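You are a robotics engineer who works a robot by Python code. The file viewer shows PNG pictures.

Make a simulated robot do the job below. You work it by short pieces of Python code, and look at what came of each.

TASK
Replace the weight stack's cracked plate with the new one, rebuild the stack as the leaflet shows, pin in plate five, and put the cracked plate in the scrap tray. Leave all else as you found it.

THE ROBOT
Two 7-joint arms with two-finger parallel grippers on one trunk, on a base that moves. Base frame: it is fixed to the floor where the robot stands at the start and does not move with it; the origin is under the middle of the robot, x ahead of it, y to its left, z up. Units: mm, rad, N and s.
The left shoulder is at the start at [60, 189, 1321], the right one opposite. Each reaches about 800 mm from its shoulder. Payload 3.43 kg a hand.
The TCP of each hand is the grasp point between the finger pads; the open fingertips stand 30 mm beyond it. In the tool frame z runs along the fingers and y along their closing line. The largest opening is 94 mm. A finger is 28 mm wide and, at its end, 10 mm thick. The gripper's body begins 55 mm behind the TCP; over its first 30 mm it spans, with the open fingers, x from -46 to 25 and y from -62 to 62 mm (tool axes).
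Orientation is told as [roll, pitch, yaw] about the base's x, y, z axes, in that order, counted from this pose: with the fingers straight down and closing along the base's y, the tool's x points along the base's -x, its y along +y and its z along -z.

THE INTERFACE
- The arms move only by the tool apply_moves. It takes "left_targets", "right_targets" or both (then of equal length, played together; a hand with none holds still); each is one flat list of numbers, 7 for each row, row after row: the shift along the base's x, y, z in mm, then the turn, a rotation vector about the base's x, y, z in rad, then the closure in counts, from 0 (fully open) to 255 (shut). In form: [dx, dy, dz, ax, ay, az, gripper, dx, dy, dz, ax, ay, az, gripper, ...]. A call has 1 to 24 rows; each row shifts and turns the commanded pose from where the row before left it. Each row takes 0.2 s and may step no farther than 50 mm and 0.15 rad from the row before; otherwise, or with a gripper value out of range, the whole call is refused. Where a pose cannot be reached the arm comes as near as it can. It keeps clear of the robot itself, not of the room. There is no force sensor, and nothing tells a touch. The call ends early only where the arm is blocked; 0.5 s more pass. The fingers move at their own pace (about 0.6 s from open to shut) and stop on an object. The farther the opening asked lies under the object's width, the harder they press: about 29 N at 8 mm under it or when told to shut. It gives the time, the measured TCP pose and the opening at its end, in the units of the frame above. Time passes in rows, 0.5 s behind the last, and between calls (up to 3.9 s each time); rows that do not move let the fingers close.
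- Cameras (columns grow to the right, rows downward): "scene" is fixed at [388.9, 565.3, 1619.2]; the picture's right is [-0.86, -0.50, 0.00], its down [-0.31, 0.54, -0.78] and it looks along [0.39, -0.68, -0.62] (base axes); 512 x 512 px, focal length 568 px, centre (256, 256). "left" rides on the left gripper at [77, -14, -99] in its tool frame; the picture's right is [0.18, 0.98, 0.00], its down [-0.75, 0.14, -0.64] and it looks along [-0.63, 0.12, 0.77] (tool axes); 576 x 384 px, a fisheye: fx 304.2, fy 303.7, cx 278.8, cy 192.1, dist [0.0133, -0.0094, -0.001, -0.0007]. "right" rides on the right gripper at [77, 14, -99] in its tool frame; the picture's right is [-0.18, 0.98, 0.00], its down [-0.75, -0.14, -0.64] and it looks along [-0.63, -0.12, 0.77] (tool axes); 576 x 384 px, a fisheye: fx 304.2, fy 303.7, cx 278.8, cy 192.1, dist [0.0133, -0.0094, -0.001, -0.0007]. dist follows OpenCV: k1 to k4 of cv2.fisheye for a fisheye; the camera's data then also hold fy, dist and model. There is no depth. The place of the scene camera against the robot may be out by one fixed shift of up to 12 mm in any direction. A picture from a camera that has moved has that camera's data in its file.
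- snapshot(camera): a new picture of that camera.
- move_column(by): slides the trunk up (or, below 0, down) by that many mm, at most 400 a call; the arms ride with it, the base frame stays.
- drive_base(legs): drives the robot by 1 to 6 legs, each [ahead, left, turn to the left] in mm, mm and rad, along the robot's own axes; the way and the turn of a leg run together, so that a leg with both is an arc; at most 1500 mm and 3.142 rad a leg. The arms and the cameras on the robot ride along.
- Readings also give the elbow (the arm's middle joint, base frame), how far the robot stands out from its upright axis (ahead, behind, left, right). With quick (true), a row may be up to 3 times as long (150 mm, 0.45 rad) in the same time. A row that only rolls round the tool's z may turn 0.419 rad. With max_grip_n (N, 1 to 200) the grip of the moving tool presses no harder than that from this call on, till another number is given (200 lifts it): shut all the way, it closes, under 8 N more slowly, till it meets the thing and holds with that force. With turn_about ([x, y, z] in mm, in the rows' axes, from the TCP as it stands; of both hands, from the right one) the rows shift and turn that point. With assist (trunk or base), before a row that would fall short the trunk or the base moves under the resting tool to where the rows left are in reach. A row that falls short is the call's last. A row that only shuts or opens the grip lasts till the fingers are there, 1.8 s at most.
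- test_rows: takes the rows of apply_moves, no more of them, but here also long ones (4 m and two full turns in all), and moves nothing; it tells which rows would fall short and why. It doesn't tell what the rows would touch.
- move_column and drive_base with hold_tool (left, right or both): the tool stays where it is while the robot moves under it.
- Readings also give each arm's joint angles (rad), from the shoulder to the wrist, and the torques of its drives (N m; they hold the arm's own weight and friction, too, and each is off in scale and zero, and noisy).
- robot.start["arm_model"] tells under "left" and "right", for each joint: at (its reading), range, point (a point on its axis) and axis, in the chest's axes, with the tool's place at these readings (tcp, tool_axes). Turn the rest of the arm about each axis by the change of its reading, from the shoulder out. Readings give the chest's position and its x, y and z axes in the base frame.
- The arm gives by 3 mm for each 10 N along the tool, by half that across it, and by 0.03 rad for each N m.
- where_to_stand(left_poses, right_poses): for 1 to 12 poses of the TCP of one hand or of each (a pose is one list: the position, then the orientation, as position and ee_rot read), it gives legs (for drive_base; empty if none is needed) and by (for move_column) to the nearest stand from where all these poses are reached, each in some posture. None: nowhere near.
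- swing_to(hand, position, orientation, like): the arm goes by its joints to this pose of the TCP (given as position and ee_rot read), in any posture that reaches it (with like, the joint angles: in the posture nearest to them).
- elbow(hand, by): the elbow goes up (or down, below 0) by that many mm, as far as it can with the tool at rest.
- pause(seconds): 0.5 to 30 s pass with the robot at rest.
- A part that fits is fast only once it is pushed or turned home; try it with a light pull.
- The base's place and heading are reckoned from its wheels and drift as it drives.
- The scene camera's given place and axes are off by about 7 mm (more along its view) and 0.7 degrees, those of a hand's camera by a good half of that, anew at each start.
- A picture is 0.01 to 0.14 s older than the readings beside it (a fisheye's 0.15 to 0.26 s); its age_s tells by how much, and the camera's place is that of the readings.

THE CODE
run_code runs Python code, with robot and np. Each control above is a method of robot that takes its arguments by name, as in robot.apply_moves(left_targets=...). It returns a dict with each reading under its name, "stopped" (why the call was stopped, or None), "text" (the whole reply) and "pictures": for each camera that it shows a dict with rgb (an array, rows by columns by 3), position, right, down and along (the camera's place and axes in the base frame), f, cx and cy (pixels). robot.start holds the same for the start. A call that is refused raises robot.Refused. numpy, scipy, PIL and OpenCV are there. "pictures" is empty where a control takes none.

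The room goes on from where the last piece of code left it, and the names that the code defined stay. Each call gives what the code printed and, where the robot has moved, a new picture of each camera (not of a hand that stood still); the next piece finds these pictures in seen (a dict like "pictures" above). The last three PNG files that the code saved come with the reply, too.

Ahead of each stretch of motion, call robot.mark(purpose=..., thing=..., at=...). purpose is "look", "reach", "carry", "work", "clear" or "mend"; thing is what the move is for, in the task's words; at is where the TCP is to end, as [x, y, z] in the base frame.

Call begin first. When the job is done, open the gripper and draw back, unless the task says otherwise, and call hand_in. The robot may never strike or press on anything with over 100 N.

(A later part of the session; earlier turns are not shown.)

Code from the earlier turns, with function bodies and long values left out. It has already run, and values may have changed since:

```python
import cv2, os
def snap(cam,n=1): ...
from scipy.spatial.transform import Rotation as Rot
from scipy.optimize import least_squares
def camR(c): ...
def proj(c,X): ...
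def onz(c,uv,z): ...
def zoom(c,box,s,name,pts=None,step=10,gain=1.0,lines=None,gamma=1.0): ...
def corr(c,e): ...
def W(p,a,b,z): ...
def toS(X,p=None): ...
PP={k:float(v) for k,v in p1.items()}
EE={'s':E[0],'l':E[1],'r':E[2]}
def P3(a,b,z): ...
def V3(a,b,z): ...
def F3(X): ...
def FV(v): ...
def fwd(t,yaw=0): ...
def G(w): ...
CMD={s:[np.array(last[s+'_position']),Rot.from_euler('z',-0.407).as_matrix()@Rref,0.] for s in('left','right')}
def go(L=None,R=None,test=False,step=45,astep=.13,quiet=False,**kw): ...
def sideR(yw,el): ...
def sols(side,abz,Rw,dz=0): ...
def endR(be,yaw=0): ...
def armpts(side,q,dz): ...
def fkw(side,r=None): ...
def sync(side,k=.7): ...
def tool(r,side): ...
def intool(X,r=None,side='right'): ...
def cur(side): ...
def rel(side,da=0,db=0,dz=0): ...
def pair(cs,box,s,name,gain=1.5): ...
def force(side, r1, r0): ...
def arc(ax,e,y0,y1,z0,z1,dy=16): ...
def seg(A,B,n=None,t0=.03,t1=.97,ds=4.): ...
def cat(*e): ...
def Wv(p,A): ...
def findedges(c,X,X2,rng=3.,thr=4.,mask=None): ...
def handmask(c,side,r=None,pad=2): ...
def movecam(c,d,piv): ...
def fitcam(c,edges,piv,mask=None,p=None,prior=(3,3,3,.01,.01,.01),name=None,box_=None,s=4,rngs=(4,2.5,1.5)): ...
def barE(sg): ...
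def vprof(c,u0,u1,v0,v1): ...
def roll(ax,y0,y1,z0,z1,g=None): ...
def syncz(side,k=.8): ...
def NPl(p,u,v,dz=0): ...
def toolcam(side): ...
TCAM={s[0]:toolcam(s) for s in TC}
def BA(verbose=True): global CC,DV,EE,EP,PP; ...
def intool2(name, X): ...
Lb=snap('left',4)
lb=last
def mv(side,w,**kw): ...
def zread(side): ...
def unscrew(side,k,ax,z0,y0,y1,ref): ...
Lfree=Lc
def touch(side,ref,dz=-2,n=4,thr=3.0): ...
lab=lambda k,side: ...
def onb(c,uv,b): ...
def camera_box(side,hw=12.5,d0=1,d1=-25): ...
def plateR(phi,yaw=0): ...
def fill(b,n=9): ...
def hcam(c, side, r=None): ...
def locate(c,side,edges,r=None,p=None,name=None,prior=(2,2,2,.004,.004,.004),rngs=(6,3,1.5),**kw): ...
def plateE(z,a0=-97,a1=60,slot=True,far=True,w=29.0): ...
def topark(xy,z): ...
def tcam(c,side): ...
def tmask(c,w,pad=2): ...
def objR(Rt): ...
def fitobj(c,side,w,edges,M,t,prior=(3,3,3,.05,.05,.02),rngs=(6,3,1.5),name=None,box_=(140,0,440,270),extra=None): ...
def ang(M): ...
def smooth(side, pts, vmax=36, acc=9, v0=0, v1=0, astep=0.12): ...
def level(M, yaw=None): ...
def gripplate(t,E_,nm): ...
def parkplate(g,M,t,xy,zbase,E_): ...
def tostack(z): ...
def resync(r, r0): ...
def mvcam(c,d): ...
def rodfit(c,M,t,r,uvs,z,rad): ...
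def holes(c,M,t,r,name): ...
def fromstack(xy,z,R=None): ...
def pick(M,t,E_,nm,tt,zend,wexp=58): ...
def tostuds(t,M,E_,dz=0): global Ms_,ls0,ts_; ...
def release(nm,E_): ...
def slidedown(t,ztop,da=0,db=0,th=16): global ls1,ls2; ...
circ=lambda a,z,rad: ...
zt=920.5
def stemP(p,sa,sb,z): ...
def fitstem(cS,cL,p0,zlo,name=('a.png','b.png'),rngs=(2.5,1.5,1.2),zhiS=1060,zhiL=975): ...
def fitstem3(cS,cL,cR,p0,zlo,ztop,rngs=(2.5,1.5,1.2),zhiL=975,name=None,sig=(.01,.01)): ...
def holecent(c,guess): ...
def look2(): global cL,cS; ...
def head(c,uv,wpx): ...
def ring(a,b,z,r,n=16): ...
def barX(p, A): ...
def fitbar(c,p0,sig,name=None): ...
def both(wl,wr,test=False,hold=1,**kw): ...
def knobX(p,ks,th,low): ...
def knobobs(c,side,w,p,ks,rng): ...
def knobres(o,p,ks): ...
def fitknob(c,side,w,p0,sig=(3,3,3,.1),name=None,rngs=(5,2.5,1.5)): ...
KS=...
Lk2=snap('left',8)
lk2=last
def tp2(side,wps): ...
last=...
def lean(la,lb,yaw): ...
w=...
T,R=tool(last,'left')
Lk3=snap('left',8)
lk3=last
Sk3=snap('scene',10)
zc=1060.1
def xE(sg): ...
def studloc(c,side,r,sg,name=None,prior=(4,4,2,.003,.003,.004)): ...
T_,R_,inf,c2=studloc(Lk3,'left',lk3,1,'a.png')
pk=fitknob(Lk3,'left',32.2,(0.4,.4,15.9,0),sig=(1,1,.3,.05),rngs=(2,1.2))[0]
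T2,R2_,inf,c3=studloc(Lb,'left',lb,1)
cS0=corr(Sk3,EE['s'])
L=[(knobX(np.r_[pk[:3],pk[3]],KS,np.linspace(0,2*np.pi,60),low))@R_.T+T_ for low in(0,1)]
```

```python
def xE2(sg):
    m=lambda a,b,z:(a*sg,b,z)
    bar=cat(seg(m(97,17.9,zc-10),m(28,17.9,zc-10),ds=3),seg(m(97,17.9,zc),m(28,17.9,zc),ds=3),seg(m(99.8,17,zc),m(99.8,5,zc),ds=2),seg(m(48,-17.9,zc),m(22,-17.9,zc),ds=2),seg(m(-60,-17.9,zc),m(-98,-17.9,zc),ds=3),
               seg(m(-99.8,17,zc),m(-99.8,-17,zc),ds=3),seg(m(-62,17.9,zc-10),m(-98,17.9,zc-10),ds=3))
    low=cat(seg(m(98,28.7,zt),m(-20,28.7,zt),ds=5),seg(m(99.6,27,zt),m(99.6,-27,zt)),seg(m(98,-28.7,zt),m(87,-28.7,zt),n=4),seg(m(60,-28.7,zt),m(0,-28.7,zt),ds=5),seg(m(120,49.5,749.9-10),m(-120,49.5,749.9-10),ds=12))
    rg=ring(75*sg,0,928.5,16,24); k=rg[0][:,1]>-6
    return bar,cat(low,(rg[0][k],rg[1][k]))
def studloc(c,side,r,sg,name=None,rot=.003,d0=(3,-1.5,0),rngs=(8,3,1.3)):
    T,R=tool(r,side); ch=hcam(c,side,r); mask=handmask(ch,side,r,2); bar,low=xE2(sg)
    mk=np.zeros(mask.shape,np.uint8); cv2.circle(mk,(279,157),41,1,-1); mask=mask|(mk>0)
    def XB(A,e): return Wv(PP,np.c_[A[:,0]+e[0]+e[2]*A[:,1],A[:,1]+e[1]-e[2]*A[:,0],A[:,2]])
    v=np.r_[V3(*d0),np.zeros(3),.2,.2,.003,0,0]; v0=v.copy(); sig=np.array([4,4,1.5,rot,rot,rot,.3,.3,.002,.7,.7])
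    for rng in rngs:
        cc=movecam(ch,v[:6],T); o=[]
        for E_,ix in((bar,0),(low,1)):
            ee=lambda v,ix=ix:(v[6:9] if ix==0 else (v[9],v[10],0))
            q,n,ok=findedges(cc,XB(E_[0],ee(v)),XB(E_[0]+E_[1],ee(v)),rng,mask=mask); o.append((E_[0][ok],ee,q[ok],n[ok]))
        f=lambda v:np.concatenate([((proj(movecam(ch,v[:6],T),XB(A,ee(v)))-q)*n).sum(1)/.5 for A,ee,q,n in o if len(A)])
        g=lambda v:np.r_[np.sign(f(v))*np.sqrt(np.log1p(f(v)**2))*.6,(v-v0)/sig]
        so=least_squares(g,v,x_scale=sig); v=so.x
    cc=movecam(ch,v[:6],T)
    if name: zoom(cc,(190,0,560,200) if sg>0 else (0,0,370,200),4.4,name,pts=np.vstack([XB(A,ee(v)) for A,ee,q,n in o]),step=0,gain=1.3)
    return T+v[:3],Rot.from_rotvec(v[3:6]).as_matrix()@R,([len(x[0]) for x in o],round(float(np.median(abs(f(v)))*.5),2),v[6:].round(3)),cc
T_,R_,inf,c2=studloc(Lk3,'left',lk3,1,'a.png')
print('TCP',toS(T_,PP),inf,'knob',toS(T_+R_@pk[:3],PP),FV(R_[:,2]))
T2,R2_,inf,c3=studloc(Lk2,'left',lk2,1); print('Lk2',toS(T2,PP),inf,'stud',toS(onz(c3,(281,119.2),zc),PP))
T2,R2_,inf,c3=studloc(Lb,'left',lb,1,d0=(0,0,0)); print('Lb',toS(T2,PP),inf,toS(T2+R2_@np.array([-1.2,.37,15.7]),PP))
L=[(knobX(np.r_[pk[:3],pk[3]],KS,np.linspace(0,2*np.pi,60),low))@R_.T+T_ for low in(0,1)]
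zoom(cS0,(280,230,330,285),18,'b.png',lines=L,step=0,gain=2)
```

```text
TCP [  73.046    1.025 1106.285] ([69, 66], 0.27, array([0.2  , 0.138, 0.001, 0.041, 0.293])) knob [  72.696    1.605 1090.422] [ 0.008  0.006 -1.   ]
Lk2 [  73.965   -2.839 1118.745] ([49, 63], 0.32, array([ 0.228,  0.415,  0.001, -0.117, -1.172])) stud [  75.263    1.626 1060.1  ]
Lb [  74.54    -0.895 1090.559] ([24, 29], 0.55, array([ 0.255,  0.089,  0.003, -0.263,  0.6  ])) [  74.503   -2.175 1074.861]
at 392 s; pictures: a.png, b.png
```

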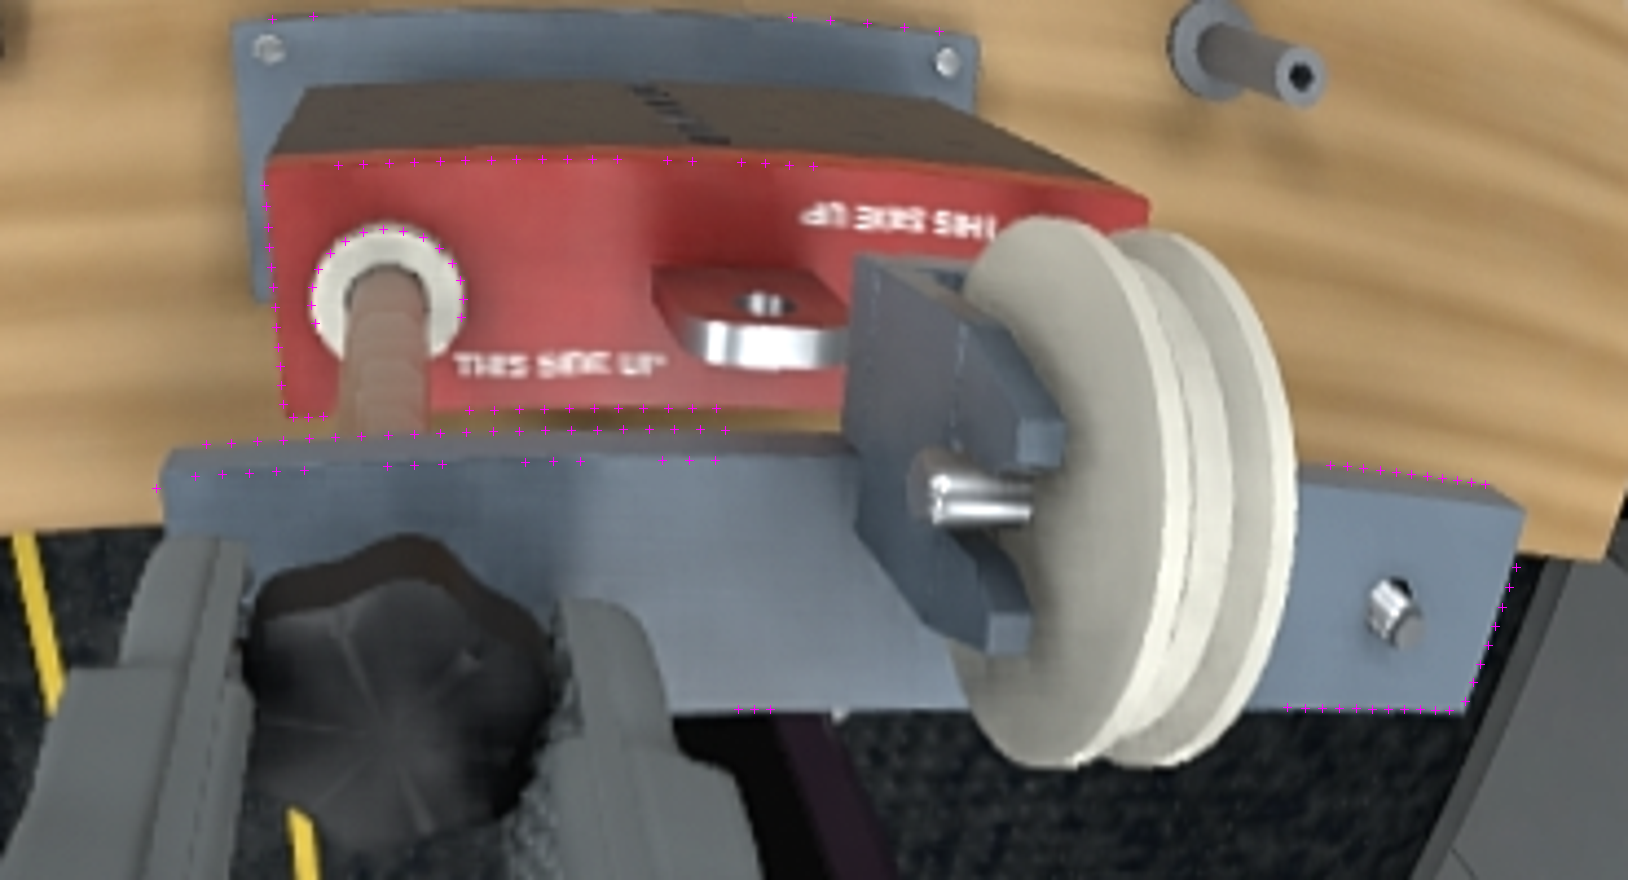

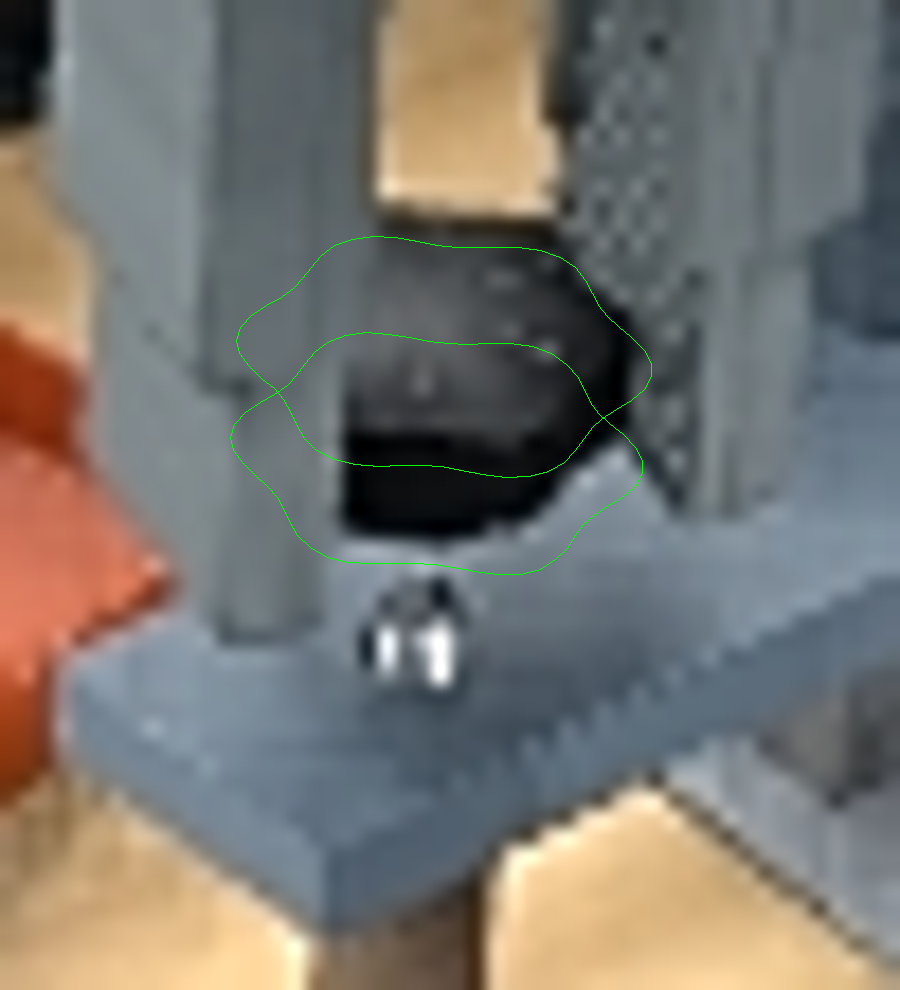

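```python
def xE2(sg):
    m=lambda a,b,z:(a*sg,b,z); w_=17.9
    bar=cat(seg(m(97,w_,zc-10),m(28,w_,zc-10),ds=3),seg(m(97,w_,zc),m(28,w_,zc),ds=3),seg(m(99.7,17,zc),m(99.7,8,zc),ds=1.2),seg(m(48,-w_,zc),m(18,-w_,zc),ds=1.5),seg(m(-60,-w_,zc),m(-98,-w_,zc),ds=4),
               seg(m(-99.7,17,zc),m(-99.7,-17,zc),ds=5),seg(m(-62,w_,zc-10),m(-98,w_,zc-10),ds=4))
    low=cat(seg(m(98,28.7,zt),m(-20,28.7,zt),ds=7),seg(m(99.6,27,zt),m(99.6,-27,zt),ds=5),seg(m(98,-28.7,zt),m(87,-28.7,zt),n=3),seg(m(60,-28.7,zt),m(0,-28.7,zt),ds=7))
    rg=ring(75*sg,0,928.5,16,20); k=rg[0][:,1]>-6
    return bar,cat(low,(rg[0][k],rg[1][k]))
def studloc(c,side,r,sg,name=None,rot=.004,d0=(3,-1.5,0),rngs=(4,2.5,1.5),e0=(.2,.2,.003)):
    T,R=tool(r,side) if isinstance(r,dict) else r
    tt_=corr(TCAM[side[0]],EE[side[0]]); ch=dict(c); ch['position']=T+R@tt_['position']; ch['right'],ch['down'],ch['along']=camR(tt_)@R.T
    mask=tmask(tcam(c,side),32.2,0); bar,low=xE2(sg)
    mk=np.zeros(mask.shape,np.uint8); cv2.circle(mk,(279,157),39,1,-1); mask=mask|(mk>0)
    def XB(A,e): return Wv(PP,np.c_[A[:,0]+e[0]+e[2]*A[:,1],A[:,1]+e[1]-e[2]*A[:,0],A[:,2]])
    v=np.r_[V3(*d0),np.zeros(3),e0,0,0]; v0=v.copy(); sig=np.array([4,4,3,rot,rot,rot,.3,.3,.002,.7,.7])
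    for rng in rngs:
        cc=movecam(ch,v[:6],T); o=[]
        for E_,ix in((bar,0),(low,1)):
            ee=lambda v,ix=ix:(v[6:9] if ix==0 else (v[9],v[10],0))
            q,n,ok=findedges(cc,XB(E_[0],ee(v)),XB(E_[0]+E_[1],ee(v)),rng,mask=mask); o.append((E_[0][ok],ee,q[ok],n[ok]))
        f=lambda v:np.concatenate([((proj(movecam(ch,v[:6],T),XB(A,ee(v)))-q)*n).sum(1)/.7 for A,ee,q,n in o if len(A)])
        g=lambda v:np.r_[np.sign(f(v))*np.sqrt(np.log1p(f(v)**2)),(v-v0)/sig]
        so=least_squares(g,v,x_scale=sig); v=so.x
    cc=movecam(ch,v[:6],T)
    if name: zoom(cc,(190,30,560,200) if sg>0 else (0,30,370,200),4.4,name,pts=np.vstack([XB(A,ee(v)) for A,ee,q,n in o]),step=0,gain=1.3)
    return T+v[:3],Rot.from_rotvec(v[3:6]).as_matrix()@R,([len(x[0]) for x in o],round(float(np.median(abs(f(v)))*.7),2),v[6:].round(3)),cc
T_,R_,inf,c2=studloc(Lk3,'left',lk3,1,'a.png',d0=(2.5,-1,1))
print('TCP',toS(T_,PP),inf,'knob',toS(T_+R_@pk[:3],PP),FV(R_[:,2]))
T2,R2_,inf,c3=studloc(Lk2,'left',lk2,1,d0=(2.5,-1,0)); print('Lk2',toS(T2,PP),inf,'stud',toS(onz(c3,(281,119.2),zc),PP),FV(R2_[:,2]))
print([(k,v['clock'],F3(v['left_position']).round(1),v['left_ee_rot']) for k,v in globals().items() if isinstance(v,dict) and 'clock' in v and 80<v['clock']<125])
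T2,R2_,inf,c3=studloc(Lfree,'left',(W(PP,75,1,1097),fwd(0,168)),1,'b.png',d0=(0,0,0),e0=(0,0,0),rngs=(6,3,1.5)); print('Lfree',toS(T2,PP),inf,toS(T2+R2_@np.array([-1.45,.36,16.5]),PP),FV(R2_[:,2]))
T2,R2_,inf,c3=studloc(Lb,'left',(W(PP,75,1,1091),fwd(0,168)),1,'c.png',d0=(0,0,0),e0=(0,0,0),rngs=(8,3,1.5),rot=.01); print('Lb',toS(T2,PP),inf,toS(T2+R2_@np.array([-1.2,.37,15.7]),PP),FV(R2_[:,2]))
```

```text
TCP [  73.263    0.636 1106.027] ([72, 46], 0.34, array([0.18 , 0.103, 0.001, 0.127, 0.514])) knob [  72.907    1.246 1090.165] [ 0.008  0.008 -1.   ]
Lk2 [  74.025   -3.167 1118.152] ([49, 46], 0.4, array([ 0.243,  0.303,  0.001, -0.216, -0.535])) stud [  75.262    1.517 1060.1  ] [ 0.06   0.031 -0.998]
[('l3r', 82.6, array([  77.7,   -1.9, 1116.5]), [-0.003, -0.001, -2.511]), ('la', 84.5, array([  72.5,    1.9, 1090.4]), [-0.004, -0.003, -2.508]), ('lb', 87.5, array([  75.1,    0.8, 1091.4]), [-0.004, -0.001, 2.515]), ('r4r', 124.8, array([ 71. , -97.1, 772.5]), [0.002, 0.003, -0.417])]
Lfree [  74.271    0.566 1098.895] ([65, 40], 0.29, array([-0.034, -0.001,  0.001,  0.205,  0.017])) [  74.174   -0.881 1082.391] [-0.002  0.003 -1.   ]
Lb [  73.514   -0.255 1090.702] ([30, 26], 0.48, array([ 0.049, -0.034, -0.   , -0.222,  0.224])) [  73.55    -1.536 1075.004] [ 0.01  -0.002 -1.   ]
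at 392 s; pictures: a.png, b.png, c.png
```

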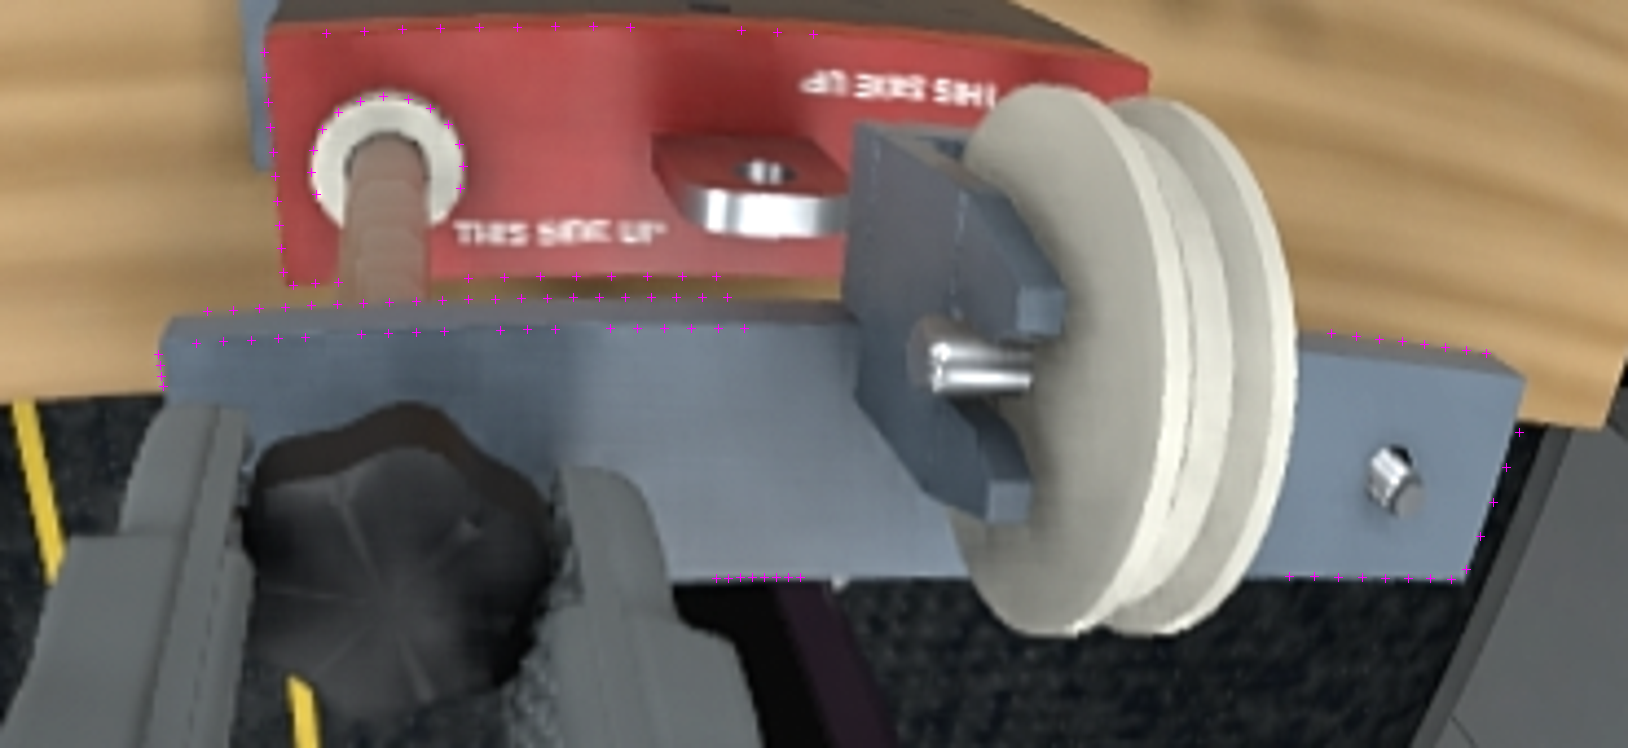

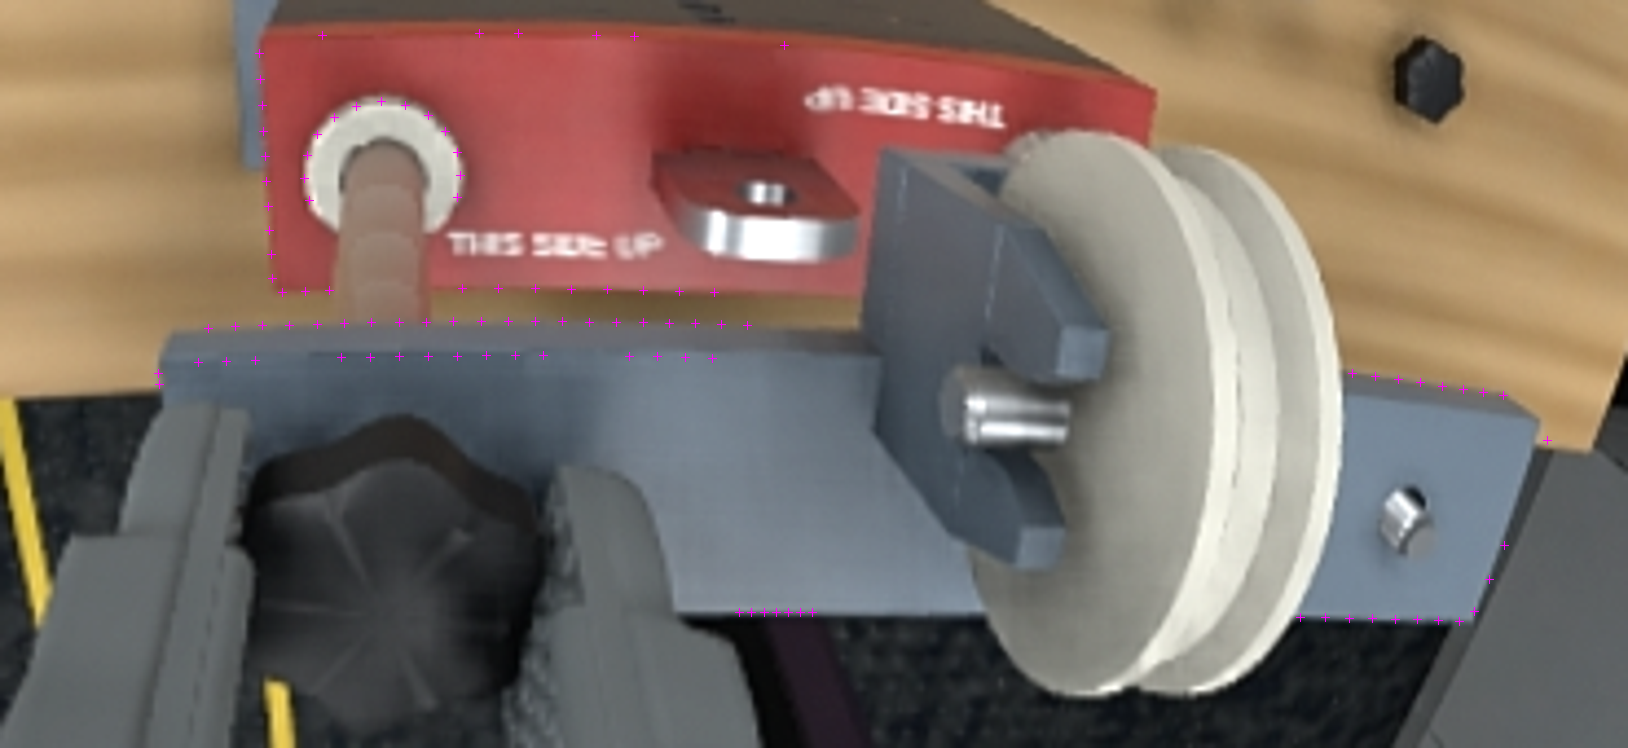

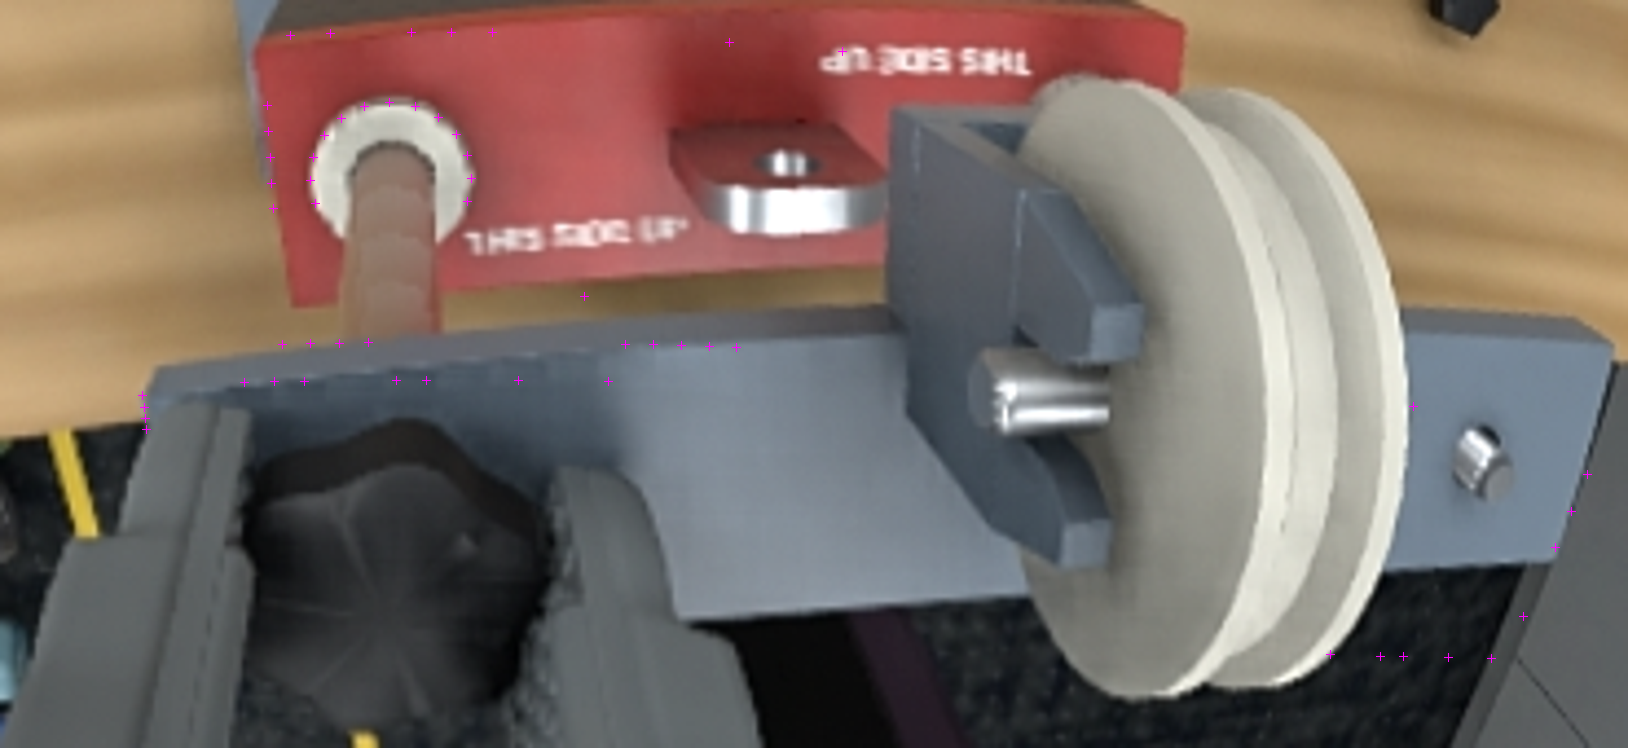

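```python
for nm in('Lb','Lc','La'):
  best=None
  for yw in(160,162,164,168,172,174,176):
    try: T2,R2_,inf,c3=studloc(globals()[nm],'left',(W(PP,75,1,1092),fwd(0,yw)),1,d0=(0,0,0),e0=(0,0,0),rngs=(6,3,1.5),rot=.006)
    except Exception as ex: continue
    if best is None or sum(inf[0])>best[0]: best=(sum(inf[0]),yw,T2,R2_,inf)
  kk=fitknob(globals()[nm],'left',32.2,(-1,.4,16,0),sig=(2,1,1,.05))[0]
  print(nm,best[1],toS(best[2],PP),best[4],kk,toS(best[2]+best[3]@kk[:3],PP))
print('far stud',toS(onz(c2,(510.2,142.6),1066),PP))
zoom(Lk3,(490,120,530,155),24,'a.png',step=5,gain=1.3)
zoom(Lk2,(262,108,302,135),24,'b.png',step=5,gain=1.3)
```

```text
Lb 162 [  74.885   -0.948 1090.847] ([72, 39], 0.32, array([ 0.015, -0.074, -0.001, -0.08 ,  0.464])) [-1.098  0.331 15.472  0.006] [  74.949   -1.999 1075.368]
Lc 164 [  73.283   -0.871 1093.293] ([36, 37], 0.4, array([-0.036,  0.008, -0.001,  0.249,  0.015])) [-1.392  0.35  16.42  -0.048] [  73.367   -2.261 1076.87 ]
La 164 [  73.7      3.267 1094.203] ([25, 20], 0.51, array([ 0.17 , -0.204, -0.   , -0.884,  1.042])) [-1.222  0.298 15.628  0.011] [  73.807    1.879 1078.587]
far stud [ -74.273    0.359 1066.   ]
at 392 s; pictures: a.png, b.png
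```

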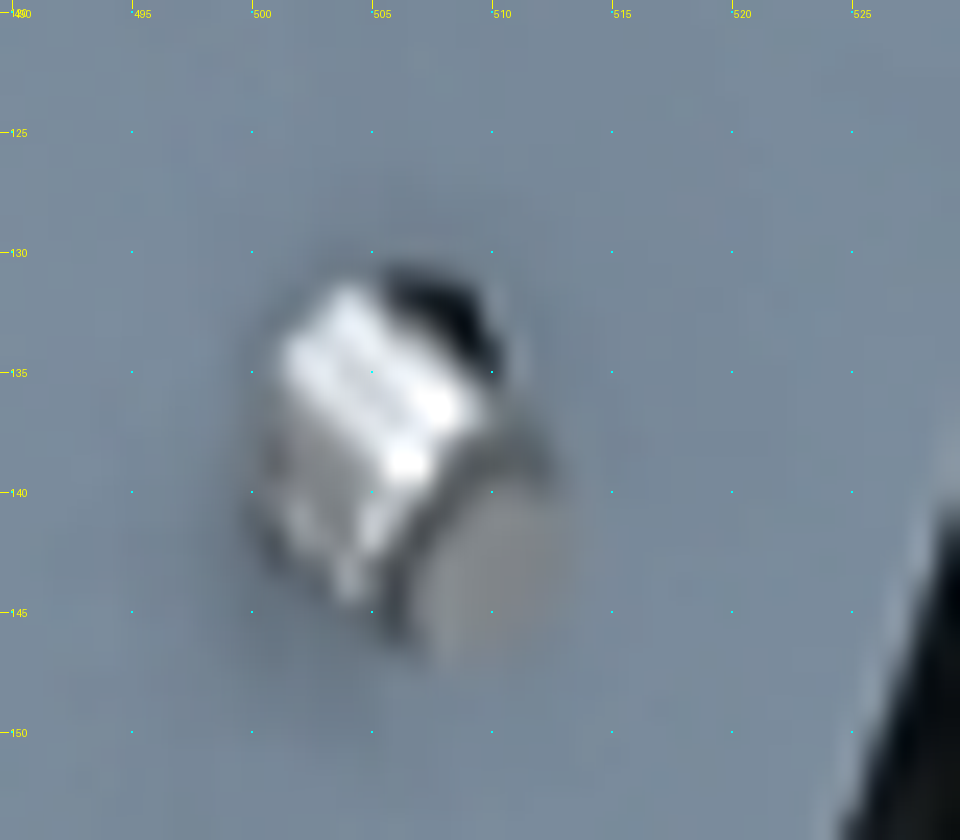

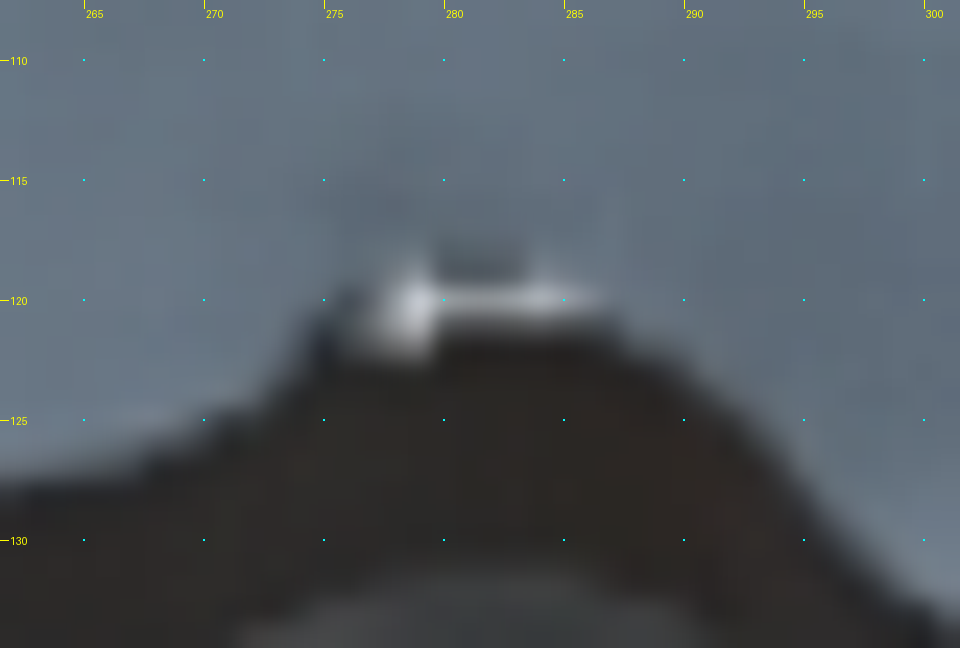

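```python
go(L=[(rel('left',1.9,-2.8,-6.5),fwd(0,167),None,3.5),(None,None,None),(None,None,None)],quiet=True); print(cur('left'),F3(last['left_position']),last['left_joint angles'])
Lk4=snap('left',8); lk4=last; Sk4=snap('scene',10)
T_,R_,inf,c2=studloc(Lk4,'left',(W(PP,75,-2.3,1099.5),tool(lk4,'left')[1]),1,'a.png',d0=(0,0,0),rngs=(6,3,1.5))
print('TCP',toS(T_,PP),inf,'knob',toS(T_+R_@pk[:3],PP),FV(R_[:,2]))
L=[Wv(PP,np.c_[75+(KS[0]+KS[1]*np.cos(6*(th_-np.radians(103))))*np.cos(th_),(KS[0]+KS[1]*np.cos(6*(th_-np.radians(103))))*np.sin(th_),np.full(60,z)]) for th_ in[np.linspace(0,2*np.pi,60)] for z in(1085.5,1075.1)]
zoom(corr(Sk4,EE['s']),(280,230,330,285),18,'b.png',lines=L,step=0,gain=2)
```

```text
[  71.9    0.2 1099.5] [  71.874   -0.521 1101.6  ] [0.026, 0.356, 0.473, 1.887, 0.002, 0.429, 2.876]
TCP [  74.687   -1.59  1099.619] ([66, 41], 0.28, array([0.196, 0.16 , 0.002, 0.034, 0.194])) knob [  74.226   -1.138 1083.754] [ 0.001 -0.002 -1.   ]
at 393 s; pictures: scene, left, a.png, b.png
```

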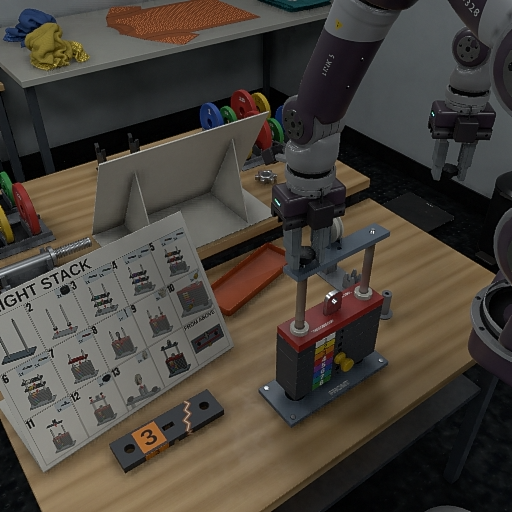

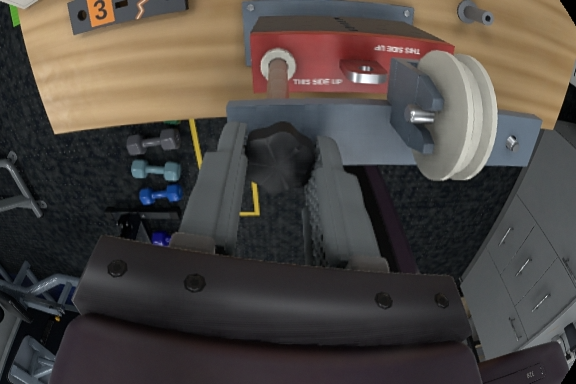

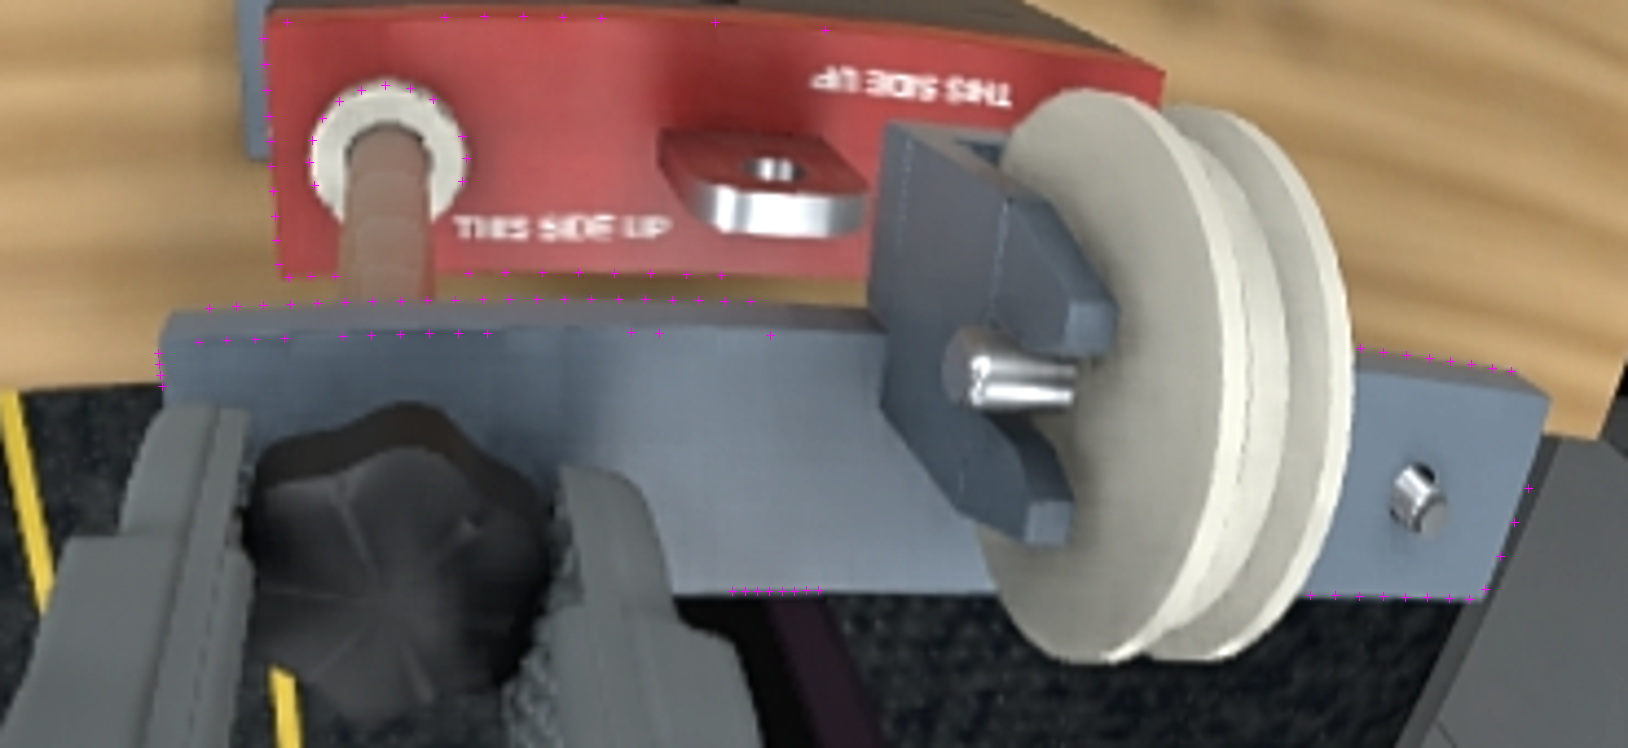

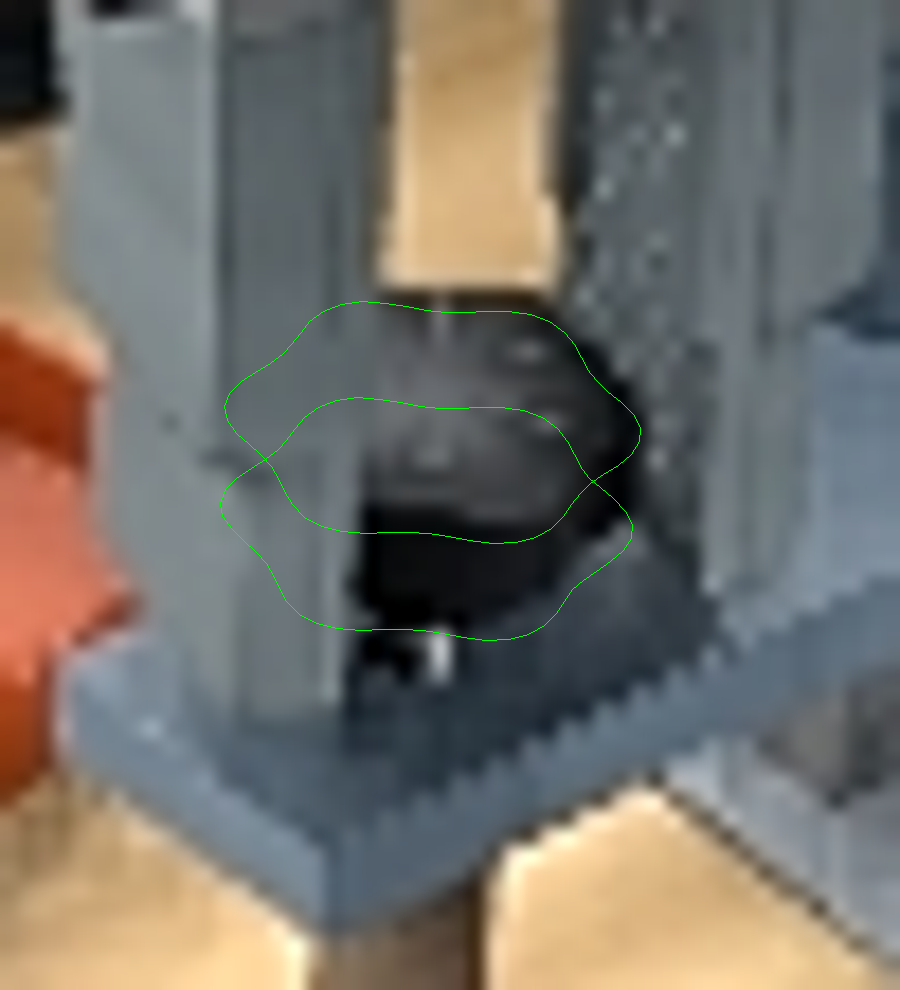

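```python
robot.mark(purpose="work",thing="left knob",at=list(P3(72.4,-.3,1090)))
go(L=[(rel('left',.5,-.5,-2),None,None,3),(rel('left',.5,-.5,-5.5),None,None,2),(None,None,None)],quiet=True); print(cur('left'),F3(last['left_position']),force('left',last,lk4))
Lk5=snap('left',8); lk5=last
T_,R_,inf,c2=studloc(Lk5,'left',(W(PP,75,-2.3,1096),tool(lk5,'left')[1]),1,d0=(0,0,0),rngs=(6,3,1.5)); pk5=fitknob(Lk5,'left',32.2,pk,sig=(1,1,.3,.05),rngs=(2,1.2))[0]
print('TCP',toS(T_,PP),inf,'knob',pk5,toS(T_+R_@pk5[:3],PP))
```

```text
[  72.4   -0.3 1094. ] [  72.229   -0.46  1096.3  ] [ 0.8 -0.4  2.6]
TCP [  75.181   -2.324 1094.973] ([64, 43], 0.26, array([0.191, 0.169, 0.001, 0.043, 0.17 ])) knob [ 0.637  0.338 15.86  -0.006] [  74.763   -1.803 1079.111]
at 394 s; pictures: scene, left
```

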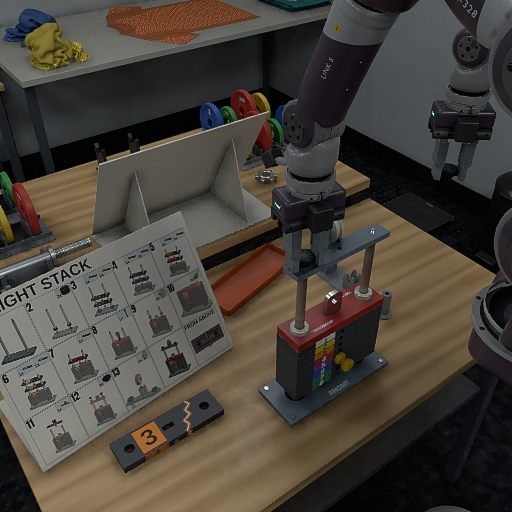

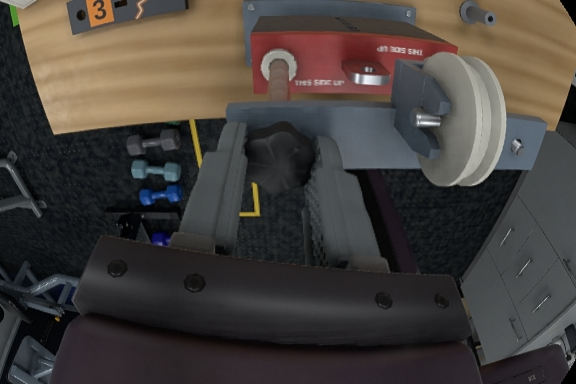

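```python
def rollE(ax,e,y0,y1,z0,z1,g=None):
    n=int(np.ceil(abs(y1-y0)/23.5)); out=[]
    for i in range(1,n+1):
        R=fwd(0,y0+(y1-y0)*i/n); x=FV(R[:,0]); out.append(((ax[0]-e*x[0],ax[1]-e*x[1],z0+(z1-z0)*i/n),R,g))
    return out
e=0.7; AXL2=cur('left')[:2]+e*FV(CMD['left'][1][:,0])[:2]; print(AXL2)
go(L=[(rel('left',0,0,-1),None,None,2)]+rollE(AXL2,e,167,-133,1093,1091.9),astep=.415,quiet=True); print(cur('left'),F3(last['left_position']),force('left',last,lk4),last['left_joint angles'],last['left_joint torques'],last['left_grip_width'],'as far' in last['text'])
r1_=last
go(L=[(rel('left',0,0,4.5),None,None,3)],quiet=True); print('pull',cur('left'),F3(last['left_position']),force('left',last,lk4),force('left',last,r1_))
c=snap('left',5); print(fitknob(c,'left',32.2,pk,sig=(1,1,.5,.05),rngs=(3,1.2)))
S=snap('scene',8); zoom(S,(270,215,340,290),14,'b.png',step=10,gain=1.8)
```

```text
[72.243  0.382]
[  71.731   -0.095 1091.9  ] [  69.183    0.564 1095.8  ] [-7.9  0.5  9.2] [0.031, 0.356, 0.504, 1.864, 0.023, 0.415, -2.382] [2.7, -8.08, -5.44, -1.55, -0.55, -0.14, -0.02] 32.2 False
pull [  71.731   -0.095 1096.4  ] [  69.183    0.564 1095.8  ] [-7.7  2.9 -6.4] [  0.2   2.3 -15.6]
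(array([ 0.641,  0.334, 15.646, -0.01 ]), 48, 0.09)
at 398 s; pictures: scene, left, b.png
```

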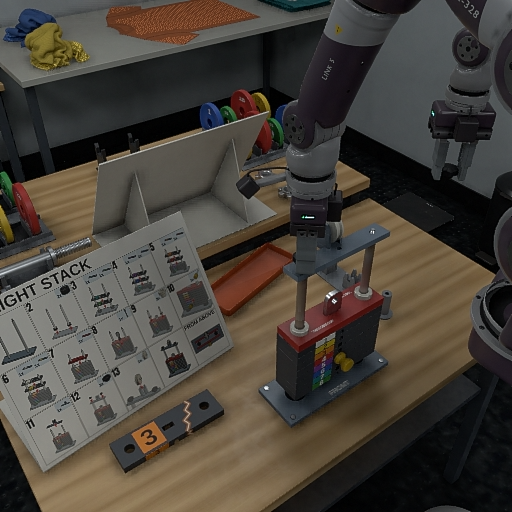

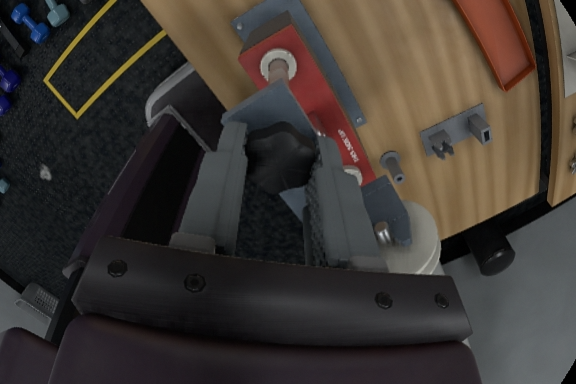

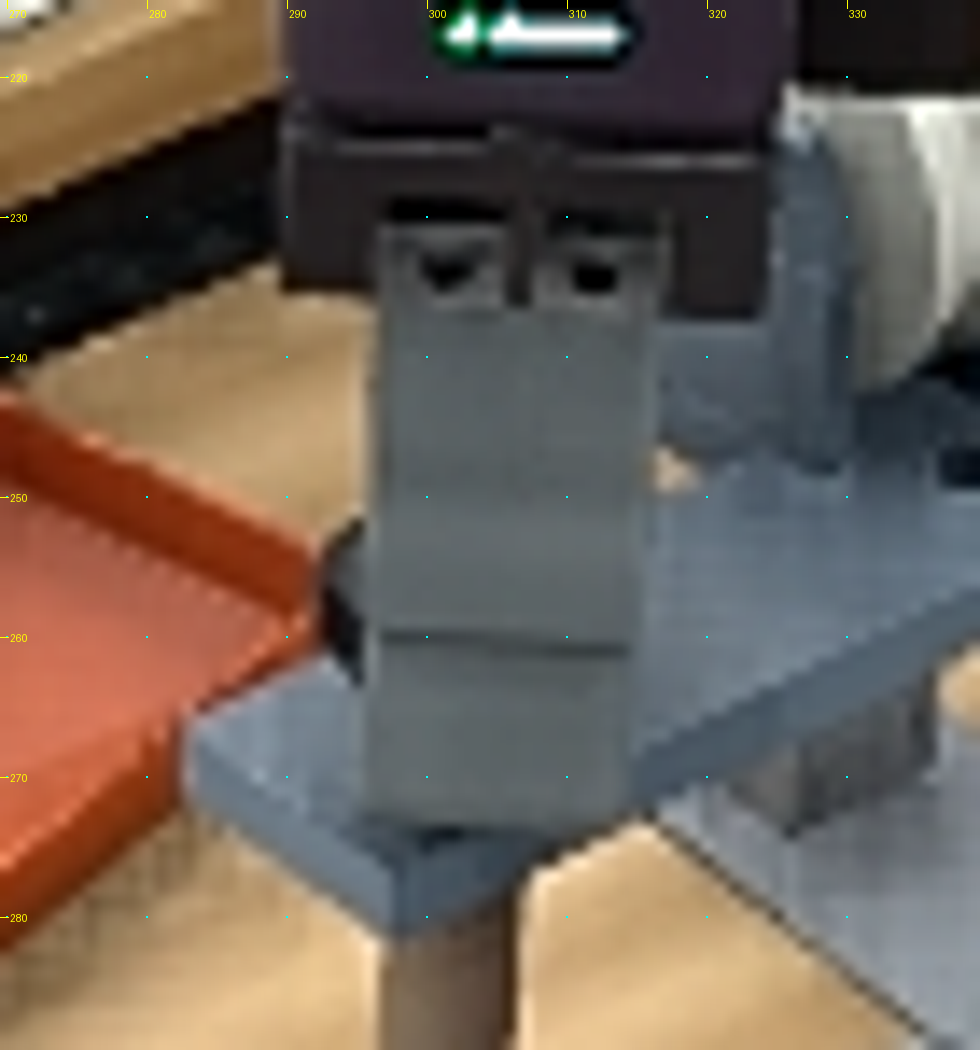

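```python
AXL2=np.array([71.8,1.6]); turned={'left':300}
def regrip(side,ax,z,y_now,y_top):
    mv(side,[(None,None,G(47)),((ax[0],ax[1],z),None,G(47))]+roll(ax,y_now,y_top,z,z),astep=.415,quiet=True); ref=last
    mv(side,[((ax[0],ax[1],z),None,255)],quiet=True); return ref
def stroke(side,ax,z,y0,y1,ref,push=.7):
    dz=(y0-y1)/360*1.25
    mv(side,roll(ax,y0,y1,z-push,z-push-dz),astep=.415,quiet=True); turned[side]+=y0-y1
    e_=np.degrees(Rot.from_matrix(tool(last,side)[1]@CMD[side][1].T).as_rotvec()[2])
    print(turned[side],F3(last[side+'_position']).round(1),'F',force(side,last,ref),'tq7',last[side+'_joint torques'][6],'lag',round(e_,2),'w',last[side+'_grip_width'],'short' if 'as far' in last['text'] else '')
    return last[side+'_joint torques'][6],z-dz
for k in range(3):
    ref=regrip('left',AXL2,1094.3,-133,167); print(' grip',last['left_grip_width'],F3(last['left_position']).round(1),force('left',last,ref),last['left_joint torques'][6])
    tq,_=stroke('left',AXL2,1094.3,167,-133,ref)
    if abs(tq)>.3 or last['left_grip_width']>33.2: break
c=snap('left',5); print(fitknob(c,'left',32.2,(-1,.35,19,0),sig=(2,1,2,.05),rngs=(4,1.2)))
S=snap('scene',8); zoom(S,(270,215,340,290),14,'b.png',step=10,gain=1.8)
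```

```text
grip 32.3 [  72.2    0.9 1094.9] [-1.7  0.2 -0.4] 0.04
600 [  70.9    1.7 1093.5] F [-3.3  1.3  3.1] tq7 0.05 lag -0.22 w 32.3 
 grip 32.3 [  71.4    3.2 1095.2] [-0.5  0.8  0.5] 0.01
900 [  71.4    1.9 1093.1] F [-5.   1.3  2.9] tq7 -0.01 lag -0.17 w 32.3 
 grip 32.0 [  72.1    1.8 1093.9] [-1.8 -1.1 -0.2] 0.01
1200 [  72.     2.7 1093.6] F [-3.1  2.3  2.7] tq7 -0.03 lag -0.28 w 32.0 
(array([-1.604,  0.358, 16.476,  0.006]), 47, 0.11)
at 420 s; pictures: scene, b.png
```

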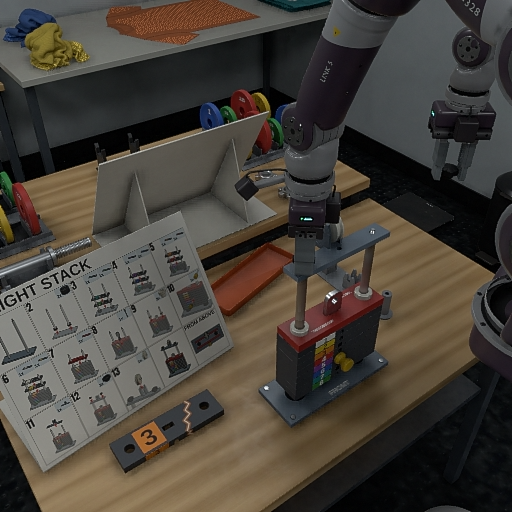

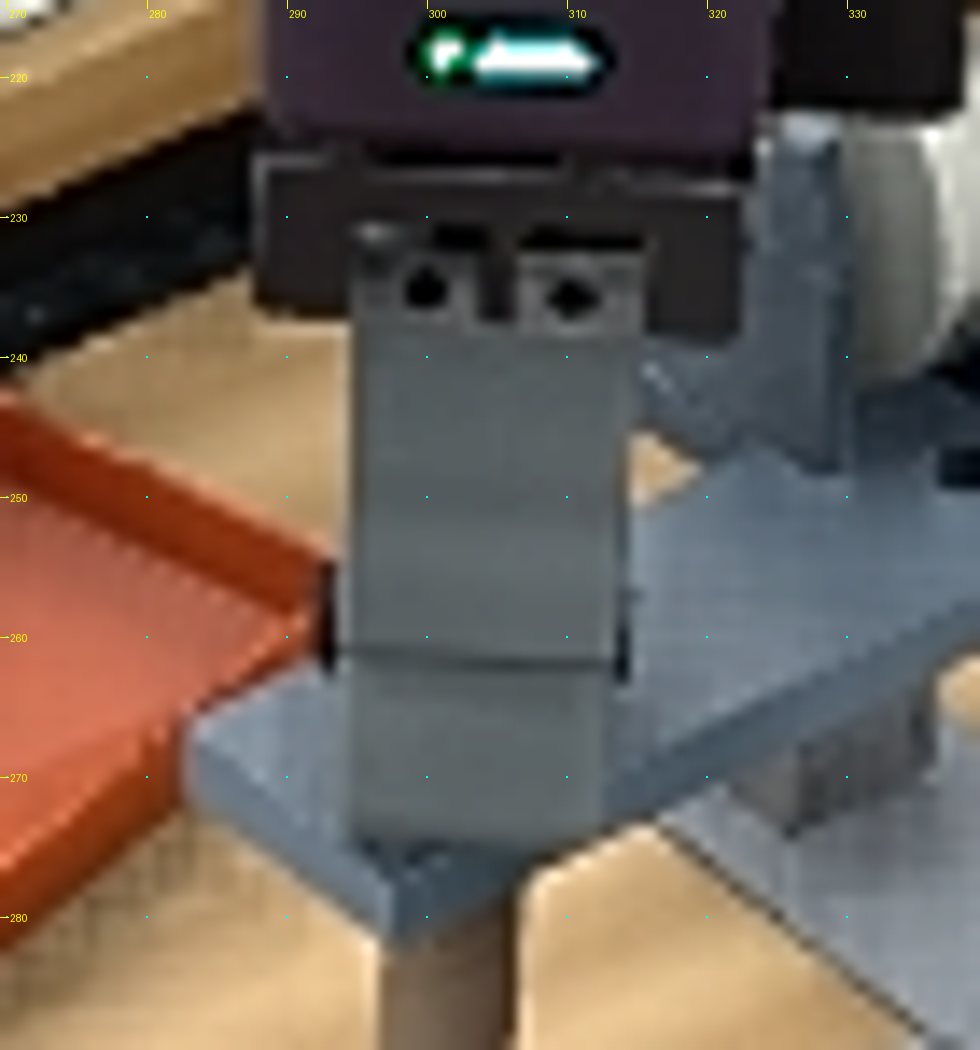

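```python
AXL2=np.array([71.4,1.7])
ref=regrip('left',AXL2,1094.0,-133,167); print(' grip',last['left_grip_width'],F3(last['left_position']).round(1),force('left',last,ref),last['left_joint torques'][6])
z=1094.0; y=167
for y1 in(-13,-53,-73,-93,-113,-133):
    tq,z=stroke('left',AXL2,z,y,y1,ref); y=y1
    if abs(tq)>.2 or last['left_grip_width']>33.0: break
c=snap('left',5); print(fitknob(c,'left',32.2,(-1.3,.35,17.5,0),sig=(2,1,2,.1),rngs=(4,1.2),name='a.png'))
```

```text
grip 32.1 [  72.2    1.  1092.5] [ 0.5  1.  -0.7] -0.02
1380 [  71.1    3.7 1091.9] F [-4.2  5.2 -1.1] tq7 0.09 lag -0.08 w 32.1 
1420 [  70.8    3.5 1091.8] F [-1.3  3.2 -0.1] tq7 -0.05 lag -0.35 w 32.1 
1440 [  71.8    3.5 1092. ] F [-3.7  4.5  2.1] tq7 -0.06 lag -0.01 w 32.1 
1460 [  71.8    3.2 1092. ] F [-3.9  2.1  1.4] tq7 -0.17 lag 0.11 w 32.1 
1480 [  71.9    3.  1091.9] F [-5.3  1.7 -0.1] tq7 -0.28 lag 0.46 w 32.1 
(array([-1.875,  0.362, 16.658,  0.017]), 54, 0.1)
at 429 s; pictures: scene, left, a.png
```

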